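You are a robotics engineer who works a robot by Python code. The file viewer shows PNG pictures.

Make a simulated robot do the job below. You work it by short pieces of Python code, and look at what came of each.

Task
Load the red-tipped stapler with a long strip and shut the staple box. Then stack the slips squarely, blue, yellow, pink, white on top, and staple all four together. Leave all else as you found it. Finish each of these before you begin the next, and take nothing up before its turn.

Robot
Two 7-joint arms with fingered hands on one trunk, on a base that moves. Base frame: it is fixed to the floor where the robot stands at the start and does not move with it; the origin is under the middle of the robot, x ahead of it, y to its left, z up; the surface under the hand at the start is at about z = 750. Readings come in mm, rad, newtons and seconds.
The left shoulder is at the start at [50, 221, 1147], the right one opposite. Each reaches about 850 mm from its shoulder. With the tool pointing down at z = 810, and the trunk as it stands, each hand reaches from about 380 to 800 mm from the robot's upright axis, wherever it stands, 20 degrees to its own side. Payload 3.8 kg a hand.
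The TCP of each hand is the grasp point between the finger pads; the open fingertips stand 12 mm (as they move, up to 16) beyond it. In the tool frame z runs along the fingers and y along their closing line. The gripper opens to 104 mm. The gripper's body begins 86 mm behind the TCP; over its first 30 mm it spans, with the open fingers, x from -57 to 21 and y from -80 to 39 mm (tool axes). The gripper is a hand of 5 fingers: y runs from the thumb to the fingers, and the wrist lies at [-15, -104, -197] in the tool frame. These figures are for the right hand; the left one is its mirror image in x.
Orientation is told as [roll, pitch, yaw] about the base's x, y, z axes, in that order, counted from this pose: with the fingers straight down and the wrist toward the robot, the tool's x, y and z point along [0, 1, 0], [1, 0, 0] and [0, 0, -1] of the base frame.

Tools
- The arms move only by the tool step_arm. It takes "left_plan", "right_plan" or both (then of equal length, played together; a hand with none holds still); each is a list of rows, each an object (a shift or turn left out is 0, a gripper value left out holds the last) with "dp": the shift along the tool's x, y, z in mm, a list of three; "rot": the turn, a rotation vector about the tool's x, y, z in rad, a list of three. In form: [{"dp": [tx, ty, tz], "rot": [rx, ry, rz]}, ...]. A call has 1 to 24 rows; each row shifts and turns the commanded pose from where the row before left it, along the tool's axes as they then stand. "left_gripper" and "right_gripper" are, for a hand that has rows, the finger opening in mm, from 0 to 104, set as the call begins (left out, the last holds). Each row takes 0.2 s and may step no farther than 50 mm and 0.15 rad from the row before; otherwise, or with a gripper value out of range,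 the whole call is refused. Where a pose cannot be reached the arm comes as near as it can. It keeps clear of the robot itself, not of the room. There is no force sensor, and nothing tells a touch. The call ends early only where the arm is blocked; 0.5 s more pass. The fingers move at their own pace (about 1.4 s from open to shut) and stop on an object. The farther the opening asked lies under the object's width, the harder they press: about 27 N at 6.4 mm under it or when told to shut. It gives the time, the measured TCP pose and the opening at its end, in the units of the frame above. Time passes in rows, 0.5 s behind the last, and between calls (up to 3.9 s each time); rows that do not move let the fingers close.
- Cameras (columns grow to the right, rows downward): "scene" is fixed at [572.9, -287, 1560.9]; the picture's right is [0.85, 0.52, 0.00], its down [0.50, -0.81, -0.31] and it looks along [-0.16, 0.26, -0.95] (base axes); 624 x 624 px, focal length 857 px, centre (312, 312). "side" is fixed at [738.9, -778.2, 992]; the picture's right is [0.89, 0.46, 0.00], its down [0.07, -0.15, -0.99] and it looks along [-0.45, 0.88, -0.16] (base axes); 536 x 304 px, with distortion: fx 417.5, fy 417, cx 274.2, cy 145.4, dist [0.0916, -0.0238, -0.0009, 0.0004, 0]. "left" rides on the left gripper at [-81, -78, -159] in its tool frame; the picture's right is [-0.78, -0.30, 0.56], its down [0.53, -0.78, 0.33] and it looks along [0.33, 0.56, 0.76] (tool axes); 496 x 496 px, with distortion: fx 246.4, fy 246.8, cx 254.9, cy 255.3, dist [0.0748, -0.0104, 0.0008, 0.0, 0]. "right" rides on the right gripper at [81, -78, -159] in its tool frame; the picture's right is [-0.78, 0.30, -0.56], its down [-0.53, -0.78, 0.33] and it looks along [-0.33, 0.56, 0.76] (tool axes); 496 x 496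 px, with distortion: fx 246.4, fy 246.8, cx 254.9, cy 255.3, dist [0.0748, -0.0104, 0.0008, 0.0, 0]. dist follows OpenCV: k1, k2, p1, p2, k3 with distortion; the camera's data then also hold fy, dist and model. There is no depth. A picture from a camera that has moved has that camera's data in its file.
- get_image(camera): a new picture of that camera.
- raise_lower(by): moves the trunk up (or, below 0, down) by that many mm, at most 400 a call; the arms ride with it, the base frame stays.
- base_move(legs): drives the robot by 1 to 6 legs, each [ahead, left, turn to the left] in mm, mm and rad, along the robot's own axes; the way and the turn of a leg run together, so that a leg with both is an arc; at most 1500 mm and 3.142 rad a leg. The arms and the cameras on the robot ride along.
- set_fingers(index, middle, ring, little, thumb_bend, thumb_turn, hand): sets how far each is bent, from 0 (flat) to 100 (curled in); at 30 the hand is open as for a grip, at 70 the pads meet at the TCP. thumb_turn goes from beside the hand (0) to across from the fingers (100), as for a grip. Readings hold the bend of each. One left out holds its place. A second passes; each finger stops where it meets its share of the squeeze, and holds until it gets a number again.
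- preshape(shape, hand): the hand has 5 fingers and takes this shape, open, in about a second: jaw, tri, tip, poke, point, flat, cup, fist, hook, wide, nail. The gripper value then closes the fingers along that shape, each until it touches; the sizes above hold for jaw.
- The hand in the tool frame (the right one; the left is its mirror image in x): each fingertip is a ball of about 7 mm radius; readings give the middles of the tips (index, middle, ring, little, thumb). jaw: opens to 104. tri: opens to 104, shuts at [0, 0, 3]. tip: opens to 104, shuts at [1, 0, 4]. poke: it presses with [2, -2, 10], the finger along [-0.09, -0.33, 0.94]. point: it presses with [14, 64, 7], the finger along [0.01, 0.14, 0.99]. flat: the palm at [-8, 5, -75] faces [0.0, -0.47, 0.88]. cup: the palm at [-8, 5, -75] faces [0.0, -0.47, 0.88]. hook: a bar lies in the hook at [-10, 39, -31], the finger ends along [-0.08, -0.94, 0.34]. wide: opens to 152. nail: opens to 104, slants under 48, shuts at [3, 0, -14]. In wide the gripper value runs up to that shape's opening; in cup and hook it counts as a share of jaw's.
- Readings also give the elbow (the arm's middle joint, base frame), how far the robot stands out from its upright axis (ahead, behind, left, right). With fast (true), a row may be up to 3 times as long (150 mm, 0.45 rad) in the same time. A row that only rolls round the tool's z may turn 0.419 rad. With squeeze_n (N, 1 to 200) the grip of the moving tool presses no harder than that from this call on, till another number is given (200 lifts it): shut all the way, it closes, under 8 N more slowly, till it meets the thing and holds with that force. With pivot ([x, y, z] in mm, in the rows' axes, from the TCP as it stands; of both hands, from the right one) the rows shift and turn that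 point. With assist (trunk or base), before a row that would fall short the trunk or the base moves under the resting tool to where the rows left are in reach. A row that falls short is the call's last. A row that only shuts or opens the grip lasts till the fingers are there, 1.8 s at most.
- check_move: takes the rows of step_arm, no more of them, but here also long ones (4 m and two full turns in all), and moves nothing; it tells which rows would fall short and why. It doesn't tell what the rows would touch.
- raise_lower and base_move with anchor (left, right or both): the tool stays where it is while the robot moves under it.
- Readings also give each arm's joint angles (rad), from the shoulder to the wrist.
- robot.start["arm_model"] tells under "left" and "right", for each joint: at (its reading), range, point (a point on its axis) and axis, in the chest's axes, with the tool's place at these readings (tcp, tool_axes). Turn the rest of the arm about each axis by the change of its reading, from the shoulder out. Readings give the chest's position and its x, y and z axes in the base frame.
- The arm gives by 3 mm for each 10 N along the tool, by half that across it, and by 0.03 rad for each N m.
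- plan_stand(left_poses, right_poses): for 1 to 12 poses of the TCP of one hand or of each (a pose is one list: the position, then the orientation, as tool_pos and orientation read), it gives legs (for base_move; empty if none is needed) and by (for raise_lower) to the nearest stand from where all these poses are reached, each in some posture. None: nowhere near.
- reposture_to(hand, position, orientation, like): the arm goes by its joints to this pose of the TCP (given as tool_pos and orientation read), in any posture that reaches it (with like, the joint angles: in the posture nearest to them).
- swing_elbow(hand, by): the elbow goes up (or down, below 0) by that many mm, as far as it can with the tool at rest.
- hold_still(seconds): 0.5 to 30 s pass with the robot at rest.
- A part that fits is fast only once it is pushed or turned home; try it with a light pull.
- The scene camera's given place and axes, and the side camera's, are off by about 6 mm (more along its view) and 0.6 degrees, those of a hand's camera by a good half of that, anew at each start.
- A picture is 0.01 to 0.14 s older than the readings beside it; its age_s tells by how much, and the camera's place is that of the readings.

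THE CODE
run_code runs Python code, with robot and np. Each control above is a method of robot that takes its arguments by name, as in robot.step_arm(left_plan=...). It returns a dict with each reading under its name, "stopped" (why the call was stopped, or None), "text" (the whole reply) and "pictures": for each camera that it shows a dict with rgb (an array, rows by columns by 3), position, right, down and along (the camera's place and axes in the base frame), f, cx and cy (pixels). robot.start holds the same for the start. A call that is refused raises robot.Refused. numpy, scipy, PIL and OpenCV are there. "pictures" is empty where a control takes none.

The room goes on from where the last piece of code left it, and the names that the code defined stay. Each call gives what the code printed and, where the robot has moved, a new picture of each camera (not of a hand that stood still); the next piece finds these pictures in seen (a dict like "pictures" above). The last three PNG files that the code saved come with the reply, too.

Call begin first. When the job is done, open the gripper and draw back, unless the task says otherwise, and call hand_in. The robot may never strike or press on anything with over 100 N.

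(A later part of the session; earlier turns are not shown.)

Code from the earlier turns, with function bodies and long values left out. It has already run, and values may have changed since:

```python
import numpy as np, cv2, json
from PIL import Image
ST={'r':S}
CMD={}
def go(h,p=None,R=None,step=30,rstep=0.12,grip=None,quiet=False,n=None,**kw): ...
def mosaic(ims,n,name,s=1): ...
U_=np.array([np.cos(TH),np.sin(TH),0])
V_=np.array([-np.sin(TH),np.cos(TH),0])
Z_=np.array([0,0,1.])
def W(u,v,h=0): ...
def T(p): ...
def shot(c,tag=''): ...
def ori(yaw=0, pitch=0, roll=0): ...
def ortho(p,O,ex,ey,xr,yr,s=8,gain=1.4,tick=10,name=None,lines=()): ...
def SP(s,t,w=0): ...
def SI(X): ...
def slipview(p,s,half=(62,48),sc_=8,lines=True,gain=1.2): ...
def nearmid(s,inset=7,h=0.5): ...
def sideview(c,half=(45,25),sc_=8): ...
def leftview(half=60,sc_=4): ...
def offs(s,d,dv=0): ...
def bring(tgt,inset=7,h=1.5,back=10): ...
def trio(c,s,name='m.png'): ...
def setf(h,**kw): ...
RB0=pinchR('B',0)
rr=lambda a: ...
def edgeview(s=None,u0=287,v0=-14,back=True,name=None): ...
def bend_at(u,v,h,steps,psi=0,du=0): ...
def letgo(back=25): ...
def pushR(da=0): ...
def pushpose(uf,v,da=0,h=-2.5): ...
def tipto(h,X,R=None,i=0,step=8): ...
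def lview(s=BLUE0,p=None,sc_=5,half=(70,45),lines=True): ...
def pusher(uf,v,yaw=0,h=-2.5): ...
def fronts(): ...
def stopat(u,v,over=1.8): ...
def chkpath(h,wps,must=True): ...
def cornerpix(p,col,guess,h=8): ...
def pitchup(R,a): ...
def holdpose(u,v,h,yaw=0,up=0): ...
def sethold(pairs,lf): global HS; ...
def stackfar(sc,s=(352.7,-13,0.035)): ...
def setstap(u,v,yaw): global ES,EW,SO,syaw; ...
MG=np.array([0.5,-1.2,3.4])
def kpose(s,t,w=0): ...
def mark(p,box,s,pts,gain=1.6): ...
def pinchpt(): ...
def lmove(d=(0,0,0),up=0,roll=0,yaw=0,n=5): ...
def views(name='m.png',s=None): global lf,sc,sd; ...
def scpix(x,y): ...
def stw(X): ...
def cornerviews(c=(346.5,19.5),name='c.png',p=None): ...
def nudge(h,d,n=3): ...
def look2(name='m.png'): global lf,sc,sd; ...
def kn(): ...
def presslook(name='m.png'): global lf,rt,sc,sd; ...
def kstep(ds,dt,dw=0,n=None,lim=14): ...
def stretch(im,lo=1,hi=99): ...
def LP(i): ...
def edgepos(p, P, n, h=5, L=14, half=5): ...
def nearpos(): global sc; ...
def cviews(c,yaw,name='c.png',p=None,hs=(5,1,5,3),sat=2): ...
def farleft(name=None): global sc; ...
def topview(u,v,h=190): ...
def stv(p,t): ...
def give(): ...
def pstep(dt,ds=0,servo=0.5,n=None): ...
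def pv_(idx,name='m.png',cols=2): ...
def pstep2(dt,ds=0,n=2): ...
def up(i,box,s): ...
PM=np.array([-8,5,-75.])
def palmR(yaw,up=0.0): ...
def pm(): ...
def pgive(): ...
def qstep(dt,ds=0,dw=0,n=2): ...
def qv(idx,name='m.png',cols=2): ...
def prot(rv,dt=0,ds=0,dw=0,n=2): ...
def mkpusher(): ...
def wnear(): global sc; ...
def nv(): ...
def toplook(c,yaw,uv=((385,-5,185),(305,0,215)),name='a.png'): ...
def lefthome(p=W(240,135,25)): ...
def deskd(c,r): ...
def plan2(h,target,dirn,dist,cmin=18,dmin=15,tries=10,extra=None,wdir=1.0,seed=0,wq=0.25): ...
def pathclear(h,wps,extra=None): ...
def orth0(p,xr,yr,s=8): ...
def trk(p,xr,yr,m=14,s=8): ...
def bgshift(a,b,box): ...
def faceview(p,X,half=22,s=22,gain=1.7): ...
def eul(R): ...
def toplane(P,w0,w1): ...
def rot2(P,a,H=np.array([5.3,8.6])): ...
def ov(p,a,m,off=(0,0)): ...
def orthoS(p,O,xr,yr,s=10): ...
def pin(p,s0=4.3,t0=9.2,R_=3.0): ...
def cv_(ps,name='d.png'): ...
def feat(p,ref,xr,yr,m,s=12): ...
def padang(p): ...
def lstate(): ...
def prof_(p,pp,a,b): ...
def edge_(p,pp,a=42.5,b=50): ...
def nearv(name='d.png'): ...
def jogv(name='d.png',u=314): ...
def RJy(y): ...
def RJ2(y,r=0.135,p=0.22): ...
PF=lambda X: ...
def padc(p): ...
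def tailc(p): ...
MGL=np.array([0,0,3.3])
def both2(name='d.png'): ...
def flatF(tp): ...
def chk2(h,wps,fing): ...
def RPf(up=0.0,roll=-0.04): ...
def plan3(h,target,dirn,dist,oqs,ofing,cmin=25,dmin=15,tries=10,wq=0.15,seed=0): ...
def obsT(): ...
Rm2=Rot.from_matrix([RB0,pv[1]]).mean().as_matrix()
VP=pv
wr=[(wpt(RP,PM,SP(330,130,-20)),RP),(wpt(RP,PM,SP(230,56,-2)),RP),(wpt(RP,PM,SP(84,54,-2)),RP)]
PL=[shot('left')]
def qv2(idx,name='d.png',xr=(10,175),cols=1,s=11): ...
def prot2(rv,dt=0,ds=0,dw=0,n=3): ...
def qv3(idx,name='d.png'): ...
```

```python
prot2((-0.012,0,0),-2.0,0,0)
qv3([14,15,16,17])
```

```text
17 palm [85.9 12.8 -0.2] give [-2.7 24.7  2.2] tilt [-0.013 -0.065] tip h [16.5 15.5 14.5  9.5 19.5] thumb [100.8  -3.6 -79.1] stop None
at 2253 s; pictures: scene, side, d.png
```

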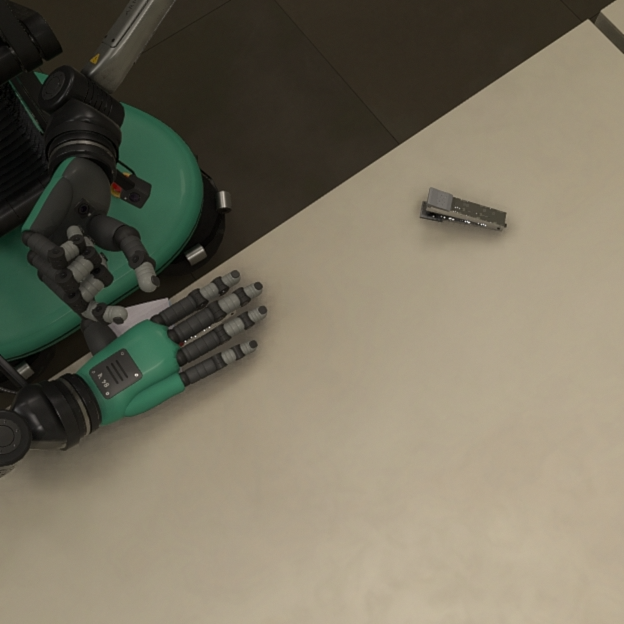

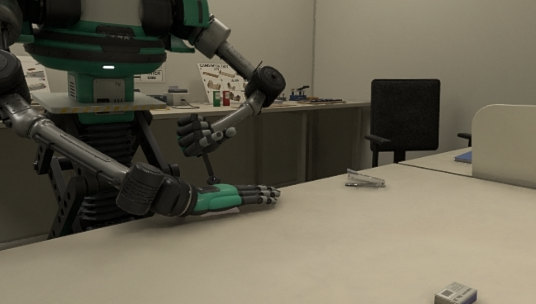

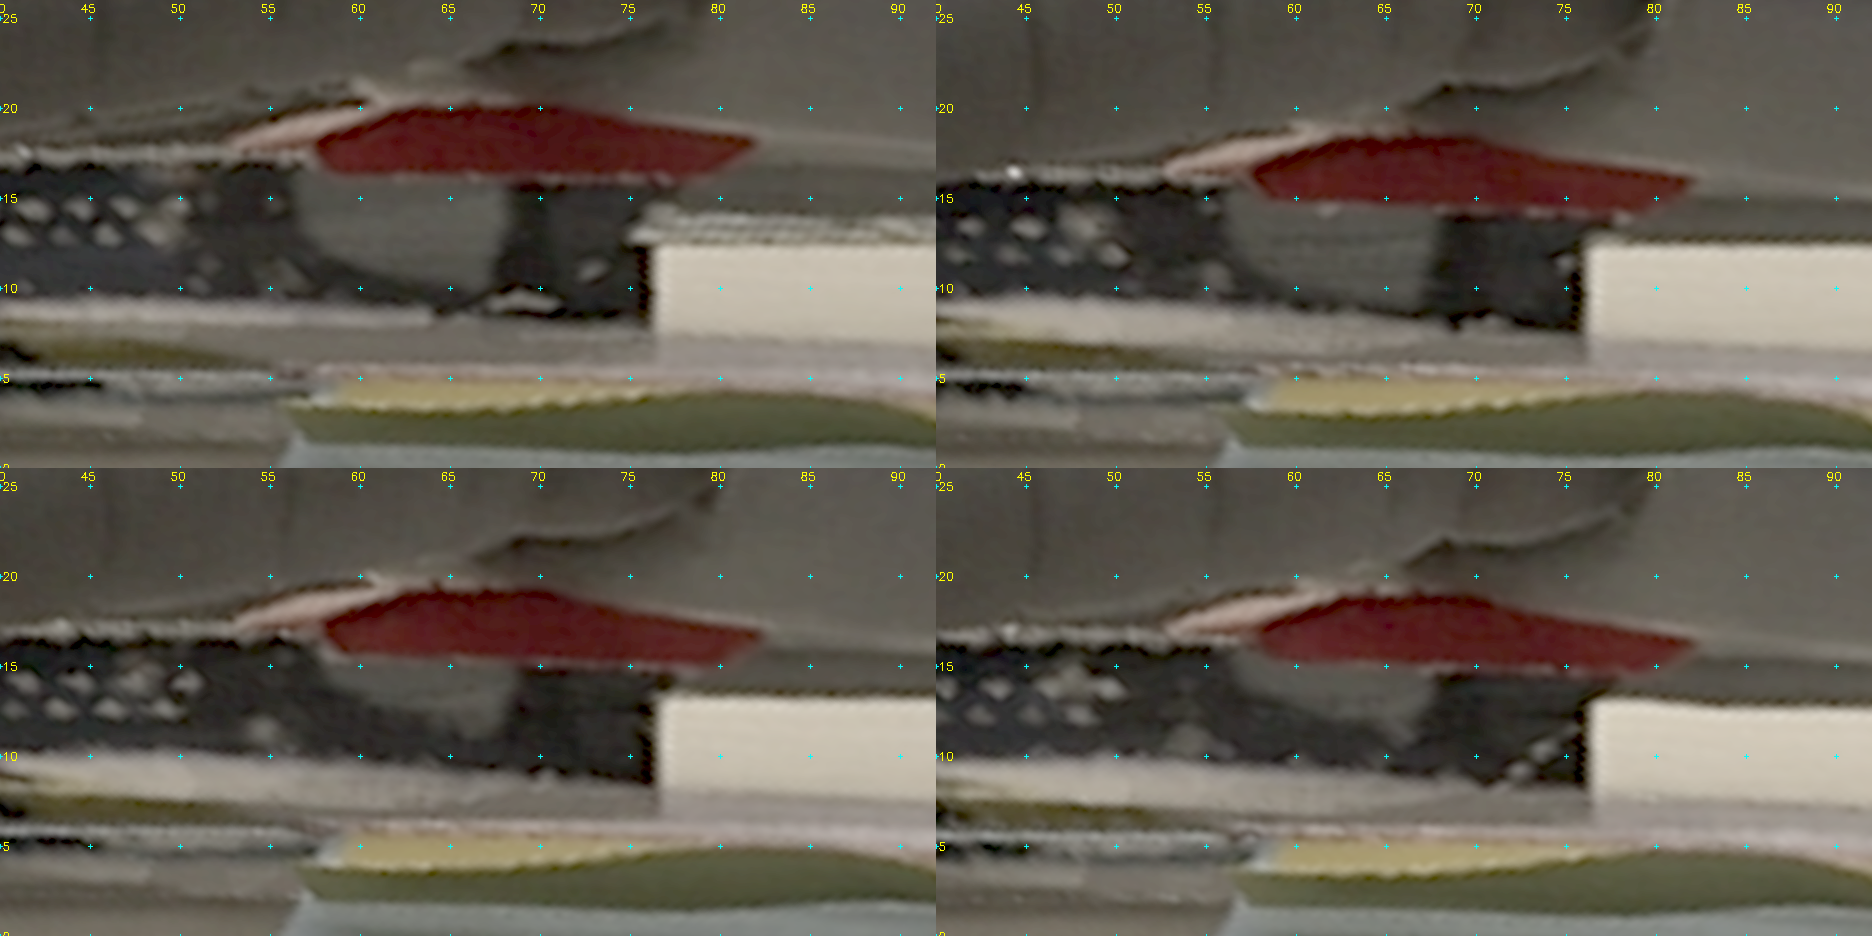

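```python
prot2((0.012,0,0),7,0,0)
prot2((0,0,0),7,0,0)
prot2((0,0,0),7,0,0)
prot2((0,0,0),7,0,0)
qv3([18,19,20,21]); qv2([21],'e.png')
```

```text
18 palm [86.1 13.9  0.2] give [-3.  18.1  2.4] tilt [-0.003 -0.065] tip h [16.5 12.5 14.5  9.5 19.5] thumb [102.7  -7.8 -79.5] stop None
19 palm [86.  14.8 -0.4] give [-3.2 12.   1.2] tilt [-0.009 -0.081] tip h [18.5 14.5 15.5  9.5 19.5] thumb [102.3  -8.2 -77.5] stop None
20 palm [86.4 16.  -1.2] give [-1.6  6.7  1.4] tilt [-0.002 -0.092] tip h [18.5 14.5 15.5 10.5 23.5] thumb [102.3  -8.3 -79.5] stop None
21 palm [87.8 18.9 -1.7] give [-1.3  2.8  0.8] tilt [ 0.005 -0.095] tip h [21.5 23.5 17.5 12.5 26.5] thumb [101.9  -7.8 -78.6] stop None
at 2258 s; pictures: scene, right, left, side, d.png, e.png
```

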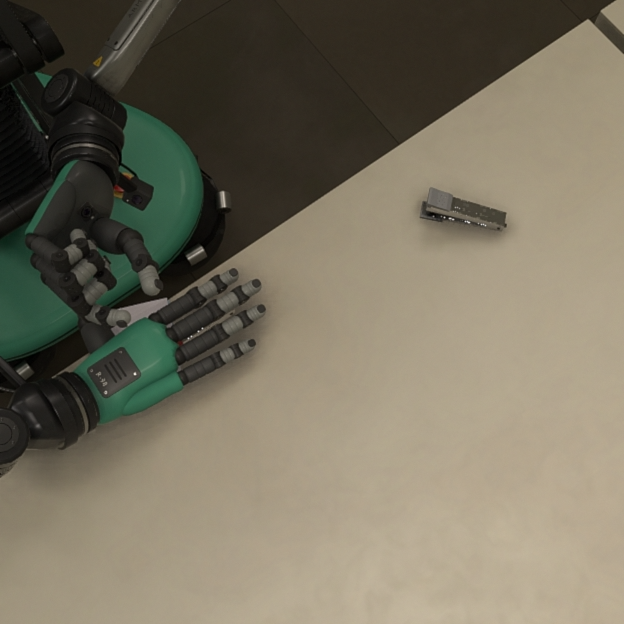

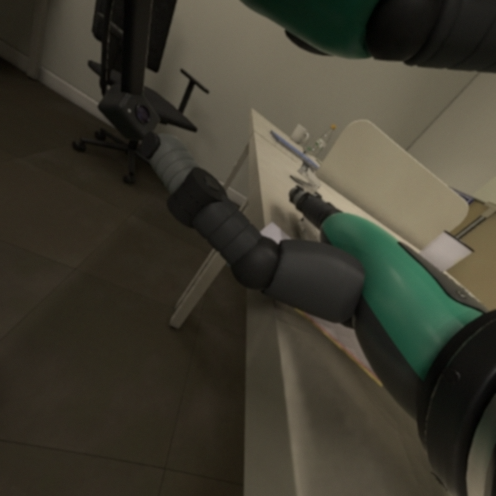

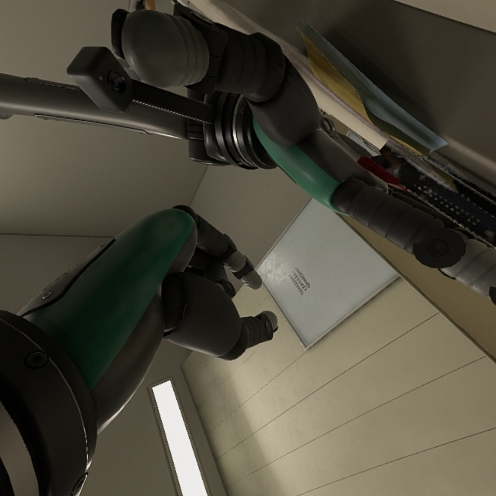

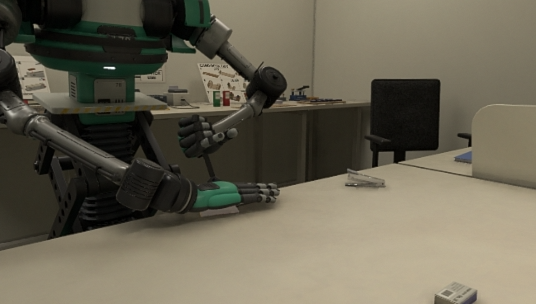

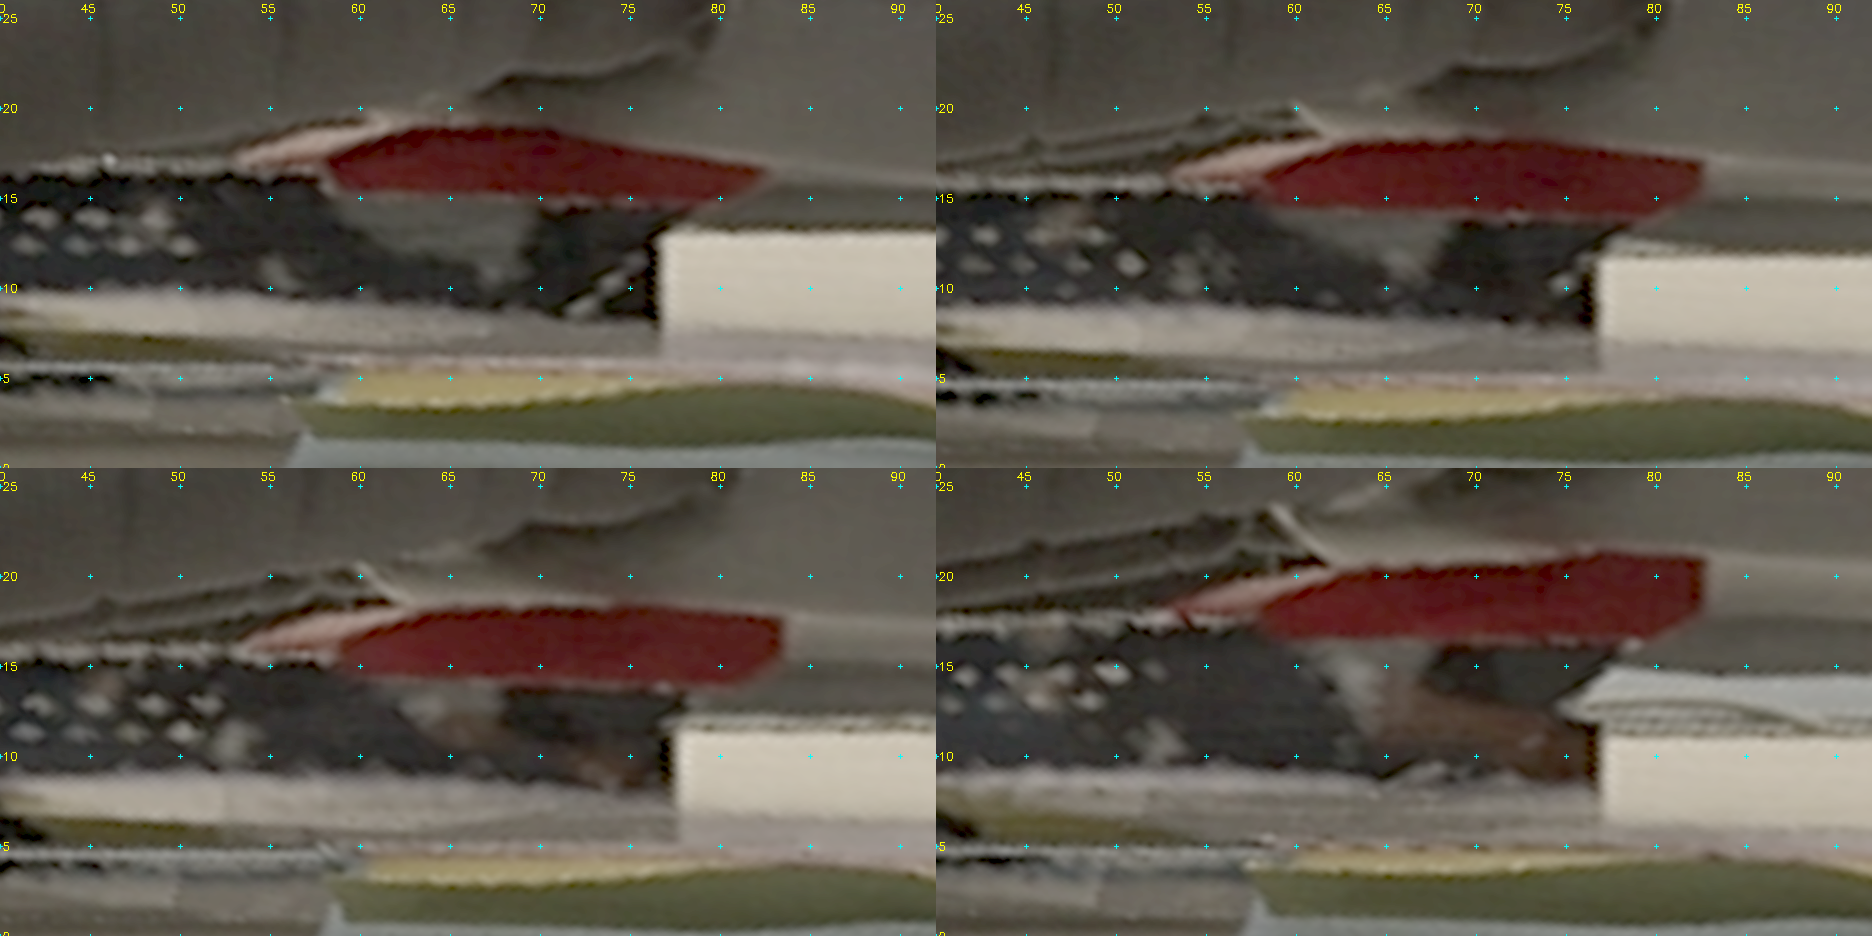

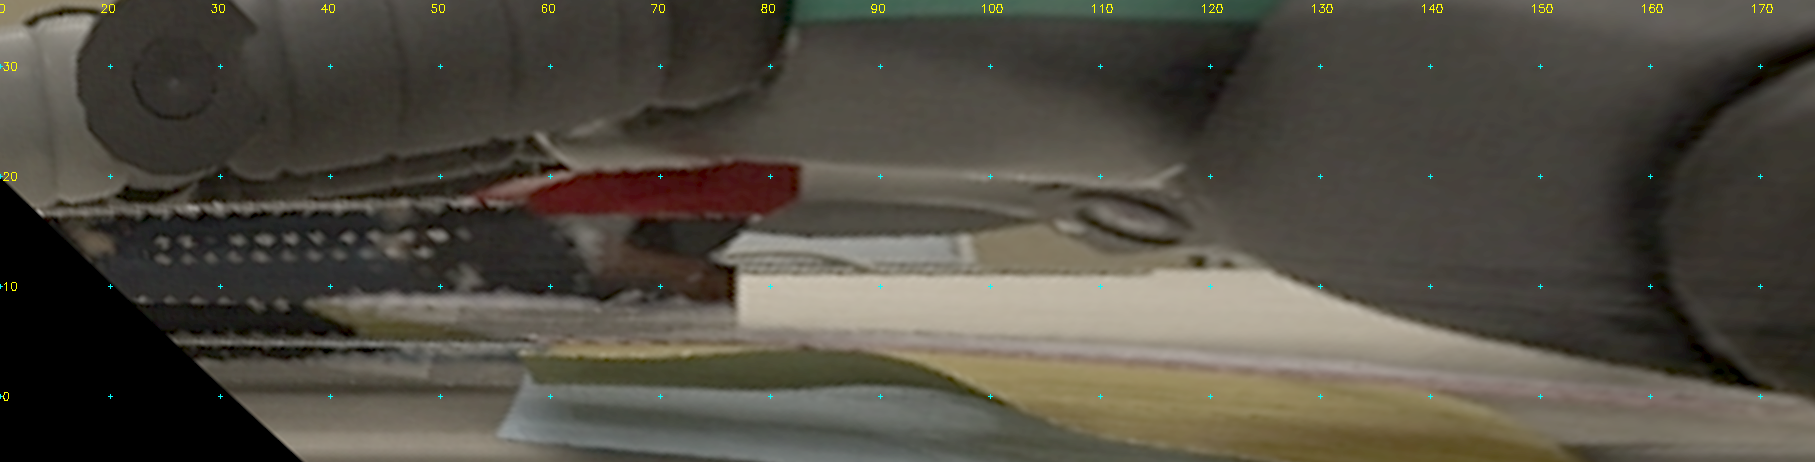

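```python
prot2((0,0,0),5,-0.5,0)
prot2((0,0,0),6,-1.2,0)
prot2((0,0,0),6,-1.5,0)
prot2((0,0,0),6,-1.0,0)
qv3([22,23,24,25]); qv2([25],'e.png')
```

```text
22 palm [87.4 24.9 -1.3] give [-1.   3.1  1.3] tilt [ 0.005 -0.095] tip h [27.5 21.5 23.5 18.5 32.5] thumb [102.   -8.6 -78.5] stop None
23 palm [85.4 28.6 -1. ] give [-1.5  1.4  0.6] tilt [ 0.004 -0.096] tip h [30.5 25.5 27.5 21.5 35.5] thumb [102.   -8.6 -78.5] stop None
24 palm [84.8 33.8 -2. ] give [-1.   0.5 -0. ] tilt [ 0.004 -0.095] tip h [36.5 30.5 32.5 27.5 41.5] thumb [102.   -8.6 -78.5] stop None
25 palm [83.7 38.8 -1.7] give [-1.1 -0.3  0.3] tilt [ 0.003 -0.099] tip h [41.5 35.5 37.5 32.5 46.5] thumb [102.   -7.9 -78.4] stop None
at 2262 s; pictures: scene, right, side, d.png, e.png
```

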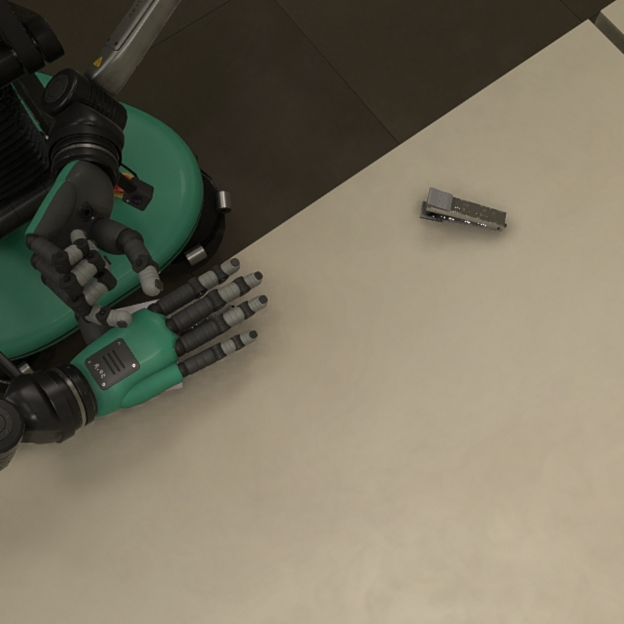

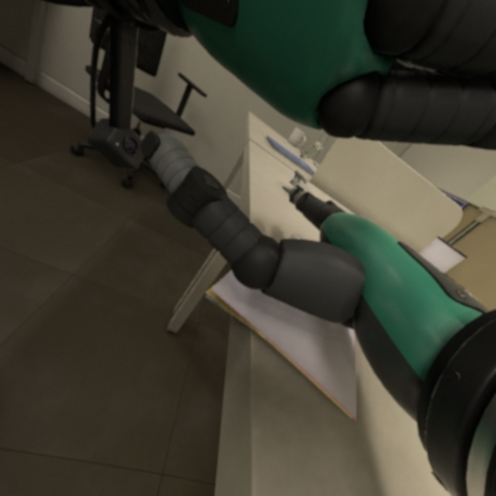

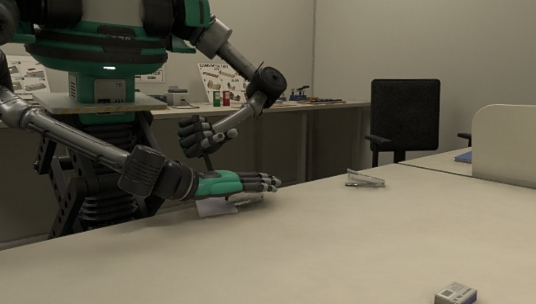

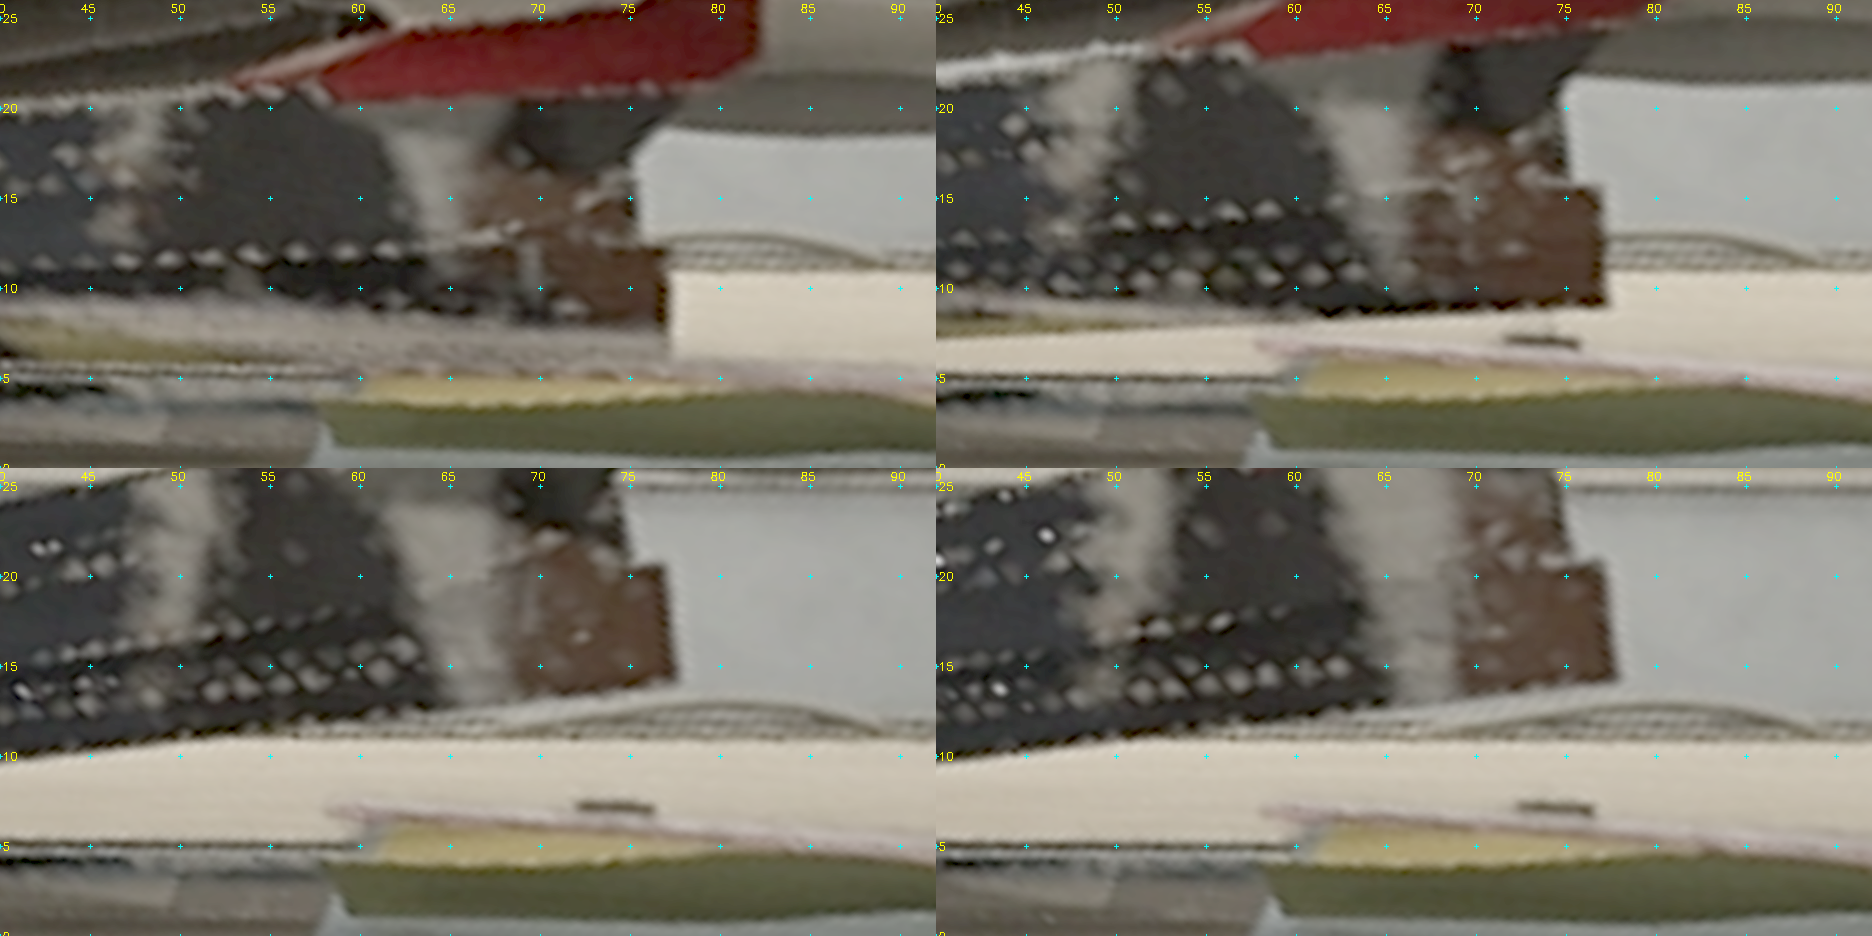

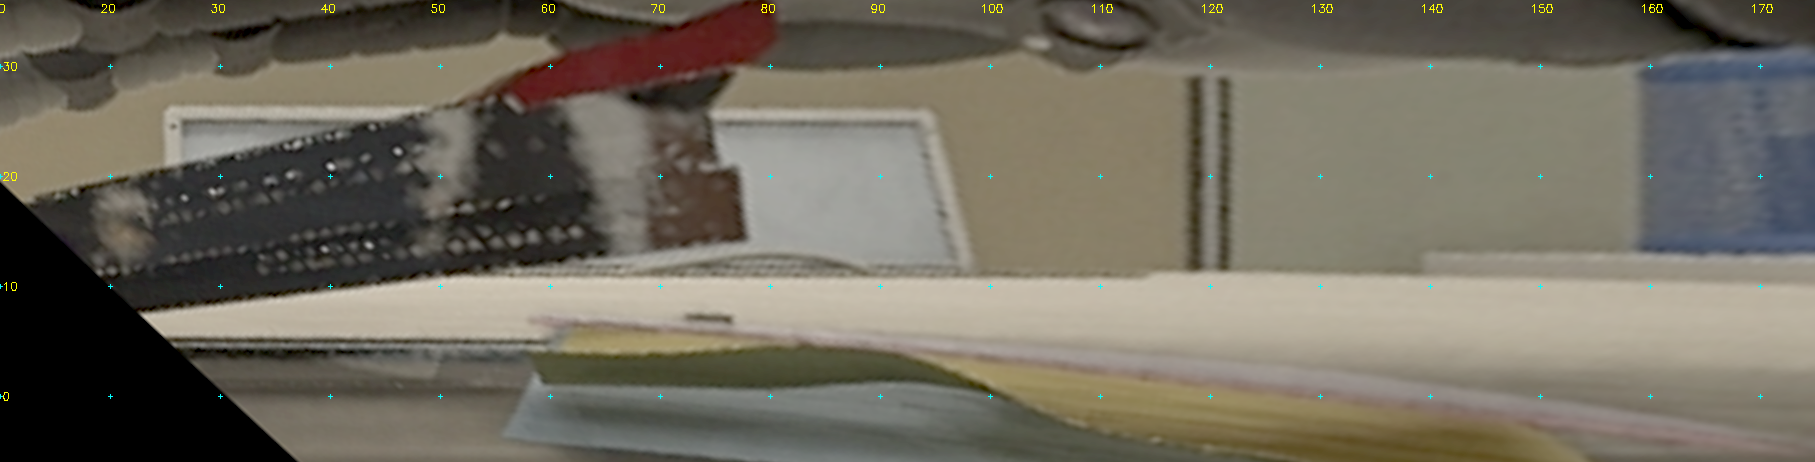

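```python
prot2((0,0,0),14,0,0)
print(len(wr)); 
for p,R in wr: print(T(p).round(0), SI(p+R@PM))
print(SI(CMD['right'][0]+CMD['right'][1]@PM))
```

```text
26 palm [83.7 53.7 -0.6] give [-0.7  0.7  1.7] tilt [ 0.002 -0.098] tip h [56.5 50.5 52.5 47.5 61.5] thumb [102.   -7.9 -78.4] stop None
3
[ 332. -244.   62.] [330. 130. -20.]
[ 352. -145.  -12.] [230.  56.  -2.]
[355.   1. -14.] [84. 54. -2.]
[84.7 53.  -2.2]
at 2263 s; pictures: scene, right, side
```

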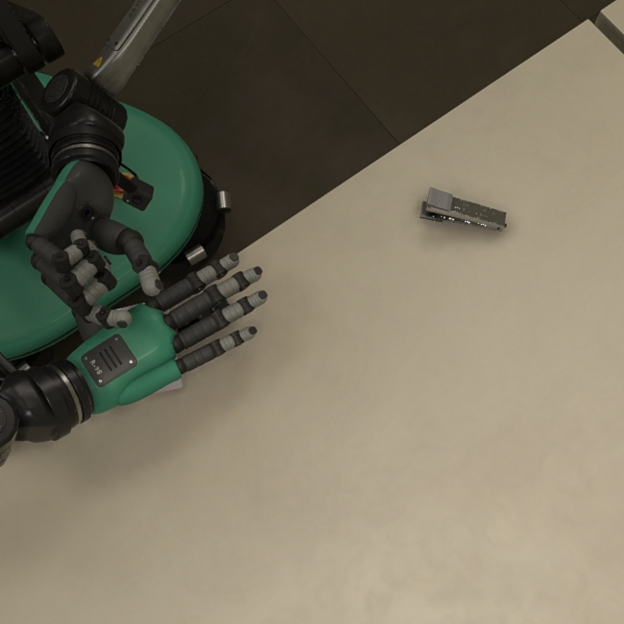

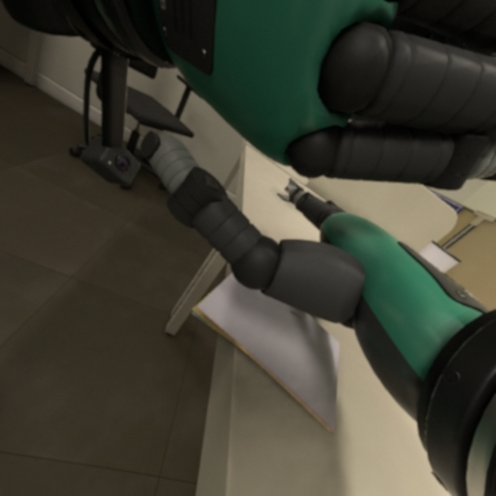

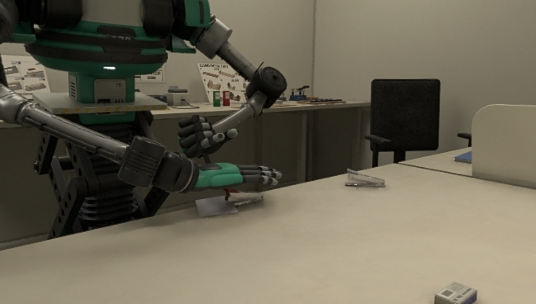

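```python
Rc=CMD['right'][1]
wps=[(SP(230,56,-2)-Rc@PM,Rc),(SP(330,130,-20)-Rc@PM,Rc)]
tp=np.array(ST['r']['right_fingertips'])
chk2('right',wps,flatF(tp))
print(T(wps[0][0]),T(wps[1][0]))
```

```text
leg ikerr 0.0 margin 0.62 other 21 desk 40 [ 0.74  0.53 -0.7   1.09  1.94 -1.26 -1.53]
 leg ikerr 0.0 margin 0.54 other 30 desk 55 [ 0.62  0.72 -0.42  1.3   1.94 -1.47 -1.42]
[ 348.123 -144.698  -11.369] [ 328.126 -244.318   62.631]
at 2263 s; pictures: none, as the robot has not moved
```

```python
for p,R in wps: go('right',p,R,quiet=True,step=20)
l=shot('left');PL.append(l);qv2([len(PL)-1],'e.png',xr=(-5,165))
sc=shot('scene')
Image.fromarray(ortho(sc,W(360,0,3),-V_,U_,(-110,110),(-70,70),s=7,gain=1.2,tick=10)).save('a.png')
```

```text
at 2267 s; pictures: scene, right, side, e.png, a.png
```

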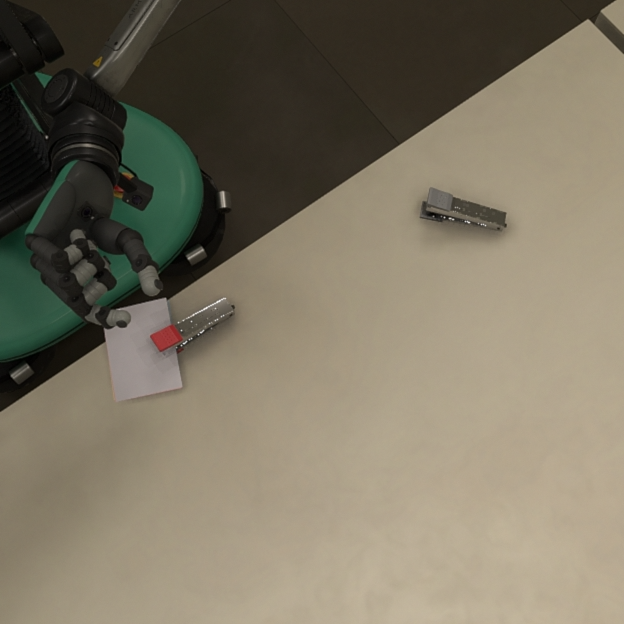

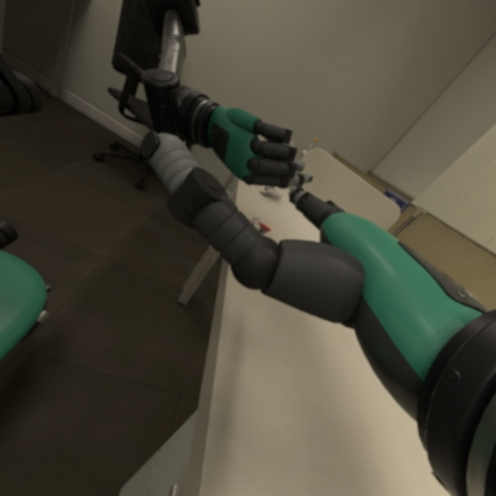

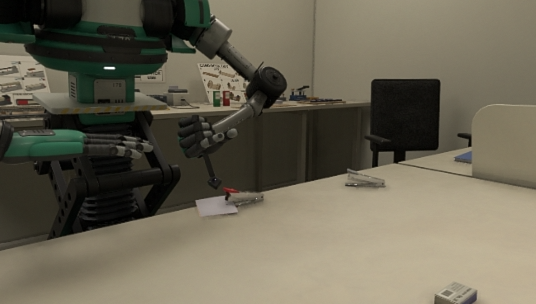

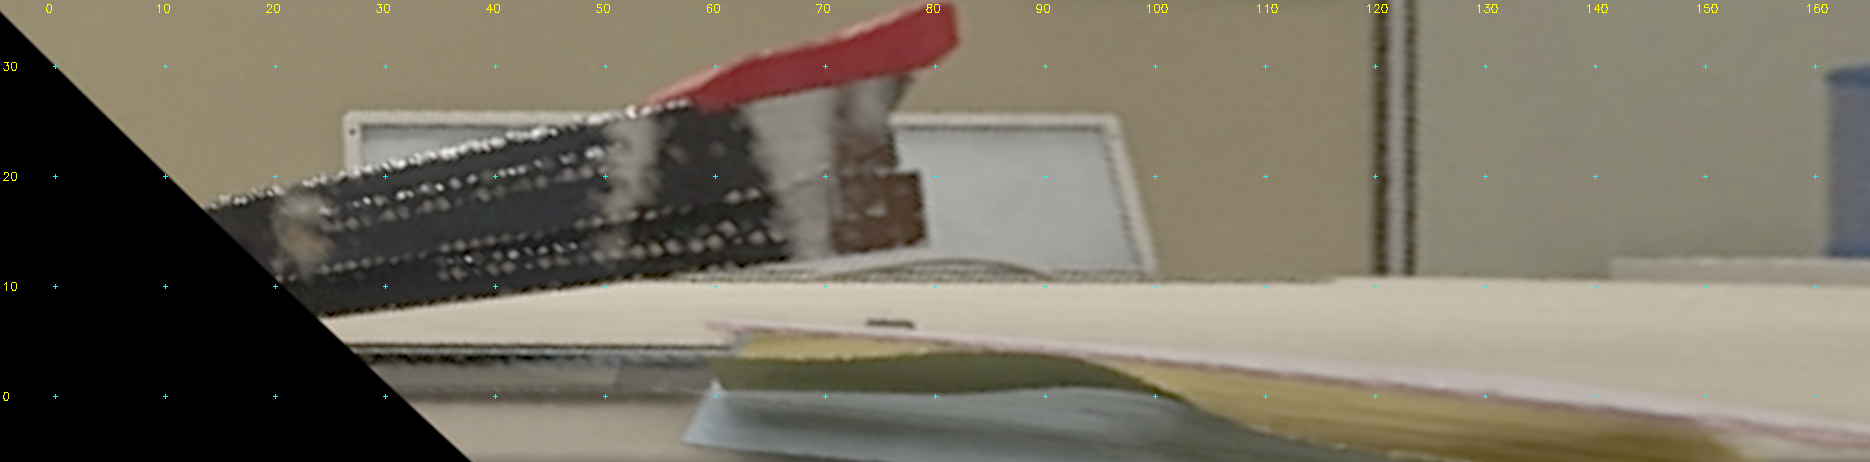

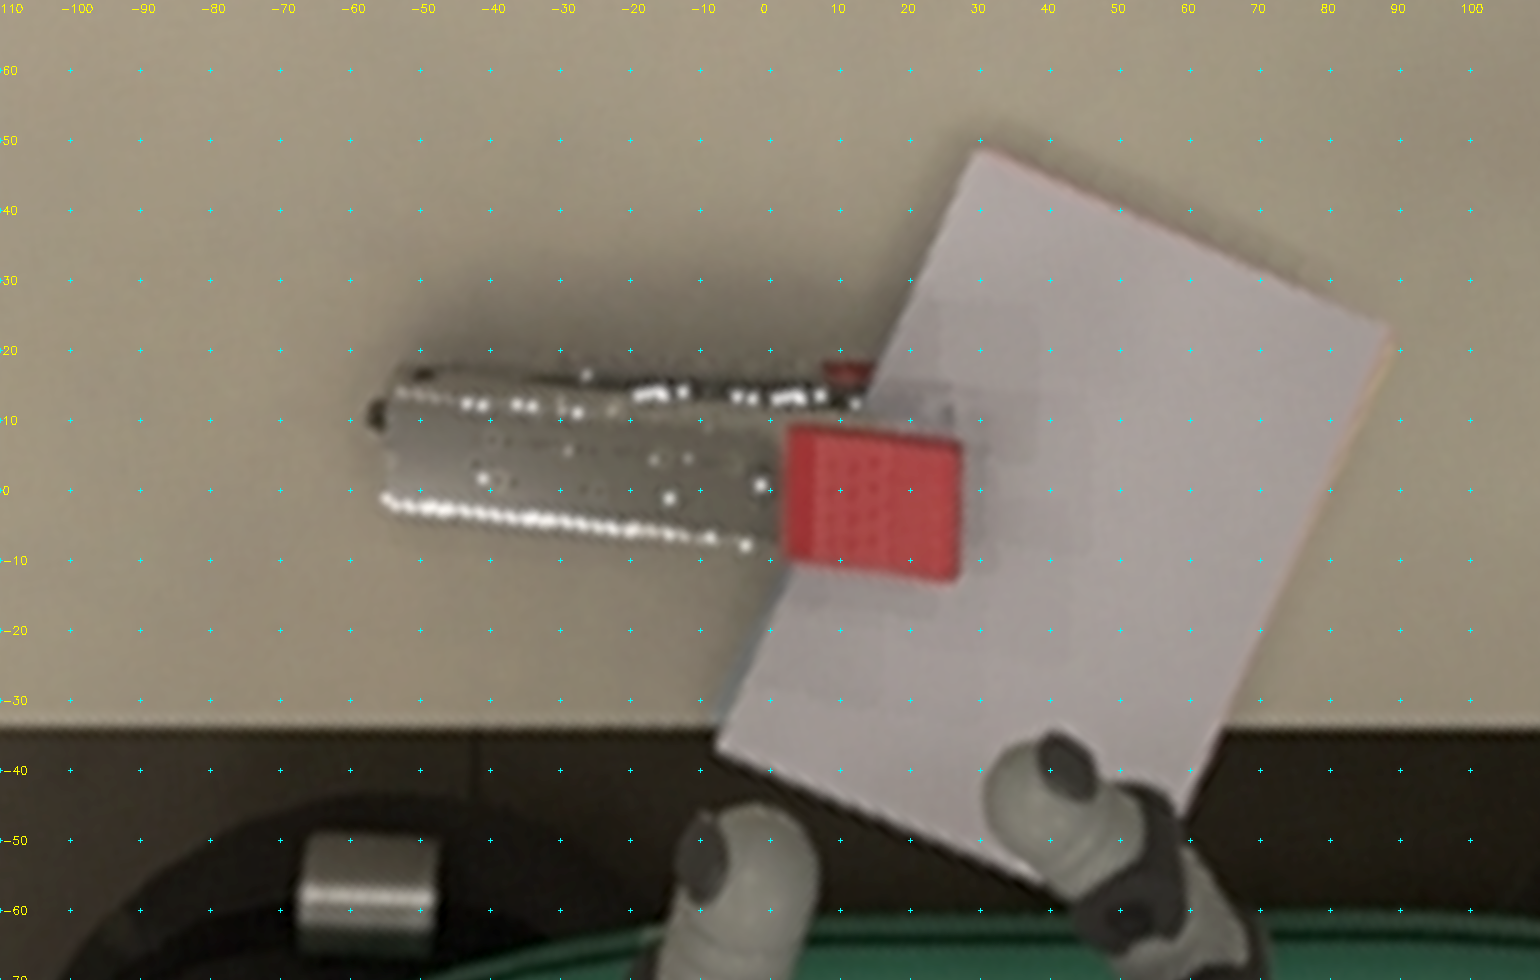

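```python
print(MGL, MG, PM)
print(T(CMD['left'][0]), T(CMD['right'][0]))
```

```text
[0.  0.  3.3] [ 0.5 -1.2  3.4] [ -8.   5. -75.]
[359.059 -23.472 134.967] [ 328.126 -244.318   62.631]
at 2267 s; pictures: none, as the robot has not moved
```

```python
wr2=[(W(300,-280,140),CMD['right'][1]),(W(290,-300,140),ori(np.pi/2-0.12))]
tp=np.array(ST['r']['right_fingertips'])
chk2('right',wr2,flatF(tp)); chkpath('right',wr2)
wl=[(VP[0]-U_*25+Z_*10,VP[1]),(W(280,70,120),Rm2),(W(300,100,100),RB0)]
pathclear('left',wl); chkpath('left',wl)
```

```text
leg ikerr 0.0 margin 0.41 other 86 desk 136 [ 0.82  1.14 -0.8   1.52  2.39 -1.31 -1.44]
 leg ikerr 0.0 margin 0.58 other 110 desk 152 [ 0.85  1.22 -0.74  1.84  1.86 -1.27 -1.01]
4 every row is in reach
 leg ikerr 0.0 margin 0.57 other 140 desk 102 obs 83 [ 0.71  0.71 -1.46  1.94 -1.39 -0.9   0.19]
 leg ikerr 0.0 margin 0.16 other 158 desk 100 obs 85 [ 0.53  1.1  -1.29  2.35 -0.72 -0.82 -0.83]
 leg ikerr 0.0 margin 0.14 other 246 desk 76 obs 88 [ 0.66  0.95 -1.26  2.33 -0.15 -1.33 -1.72]
7 every row is in reach
at 2267 s; pictures: scene, side
```

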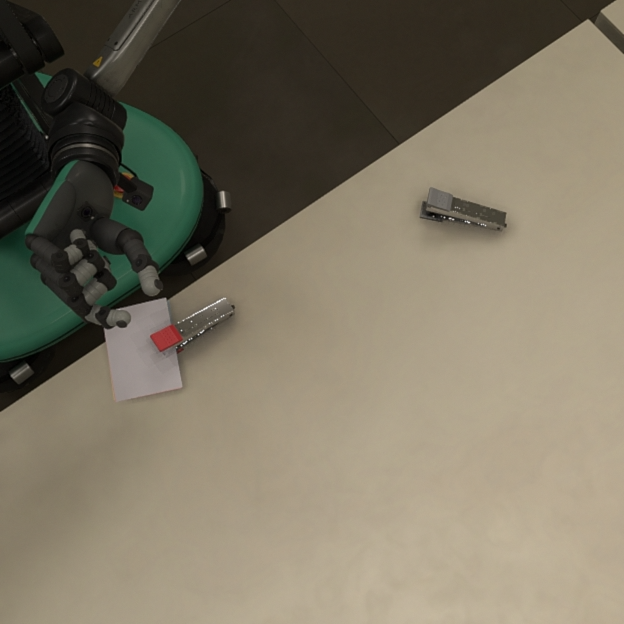

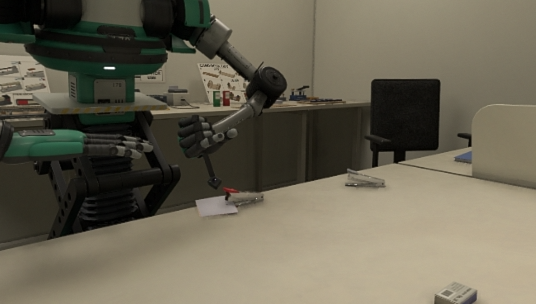

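```python
for p,R in wr2: go('right',p,R,quiet=True,step=25)
for p,R in wl: go('left',p,R,quiet=True,step=20)
TL=toplook((353.5,-40),-0.42,uv=((385,-25,150),(300,-20,150)))
mosaic([ortho(l,W(355,-35,4),-V_,U_,(-65,65),(-65,65),s=7,gain=1.1,tick=10) for l in TL],2,'d.png')
```

```text
7 every row is in reach
at 2285 s; pictures: scene, right, left, side, a.png, d.png
```

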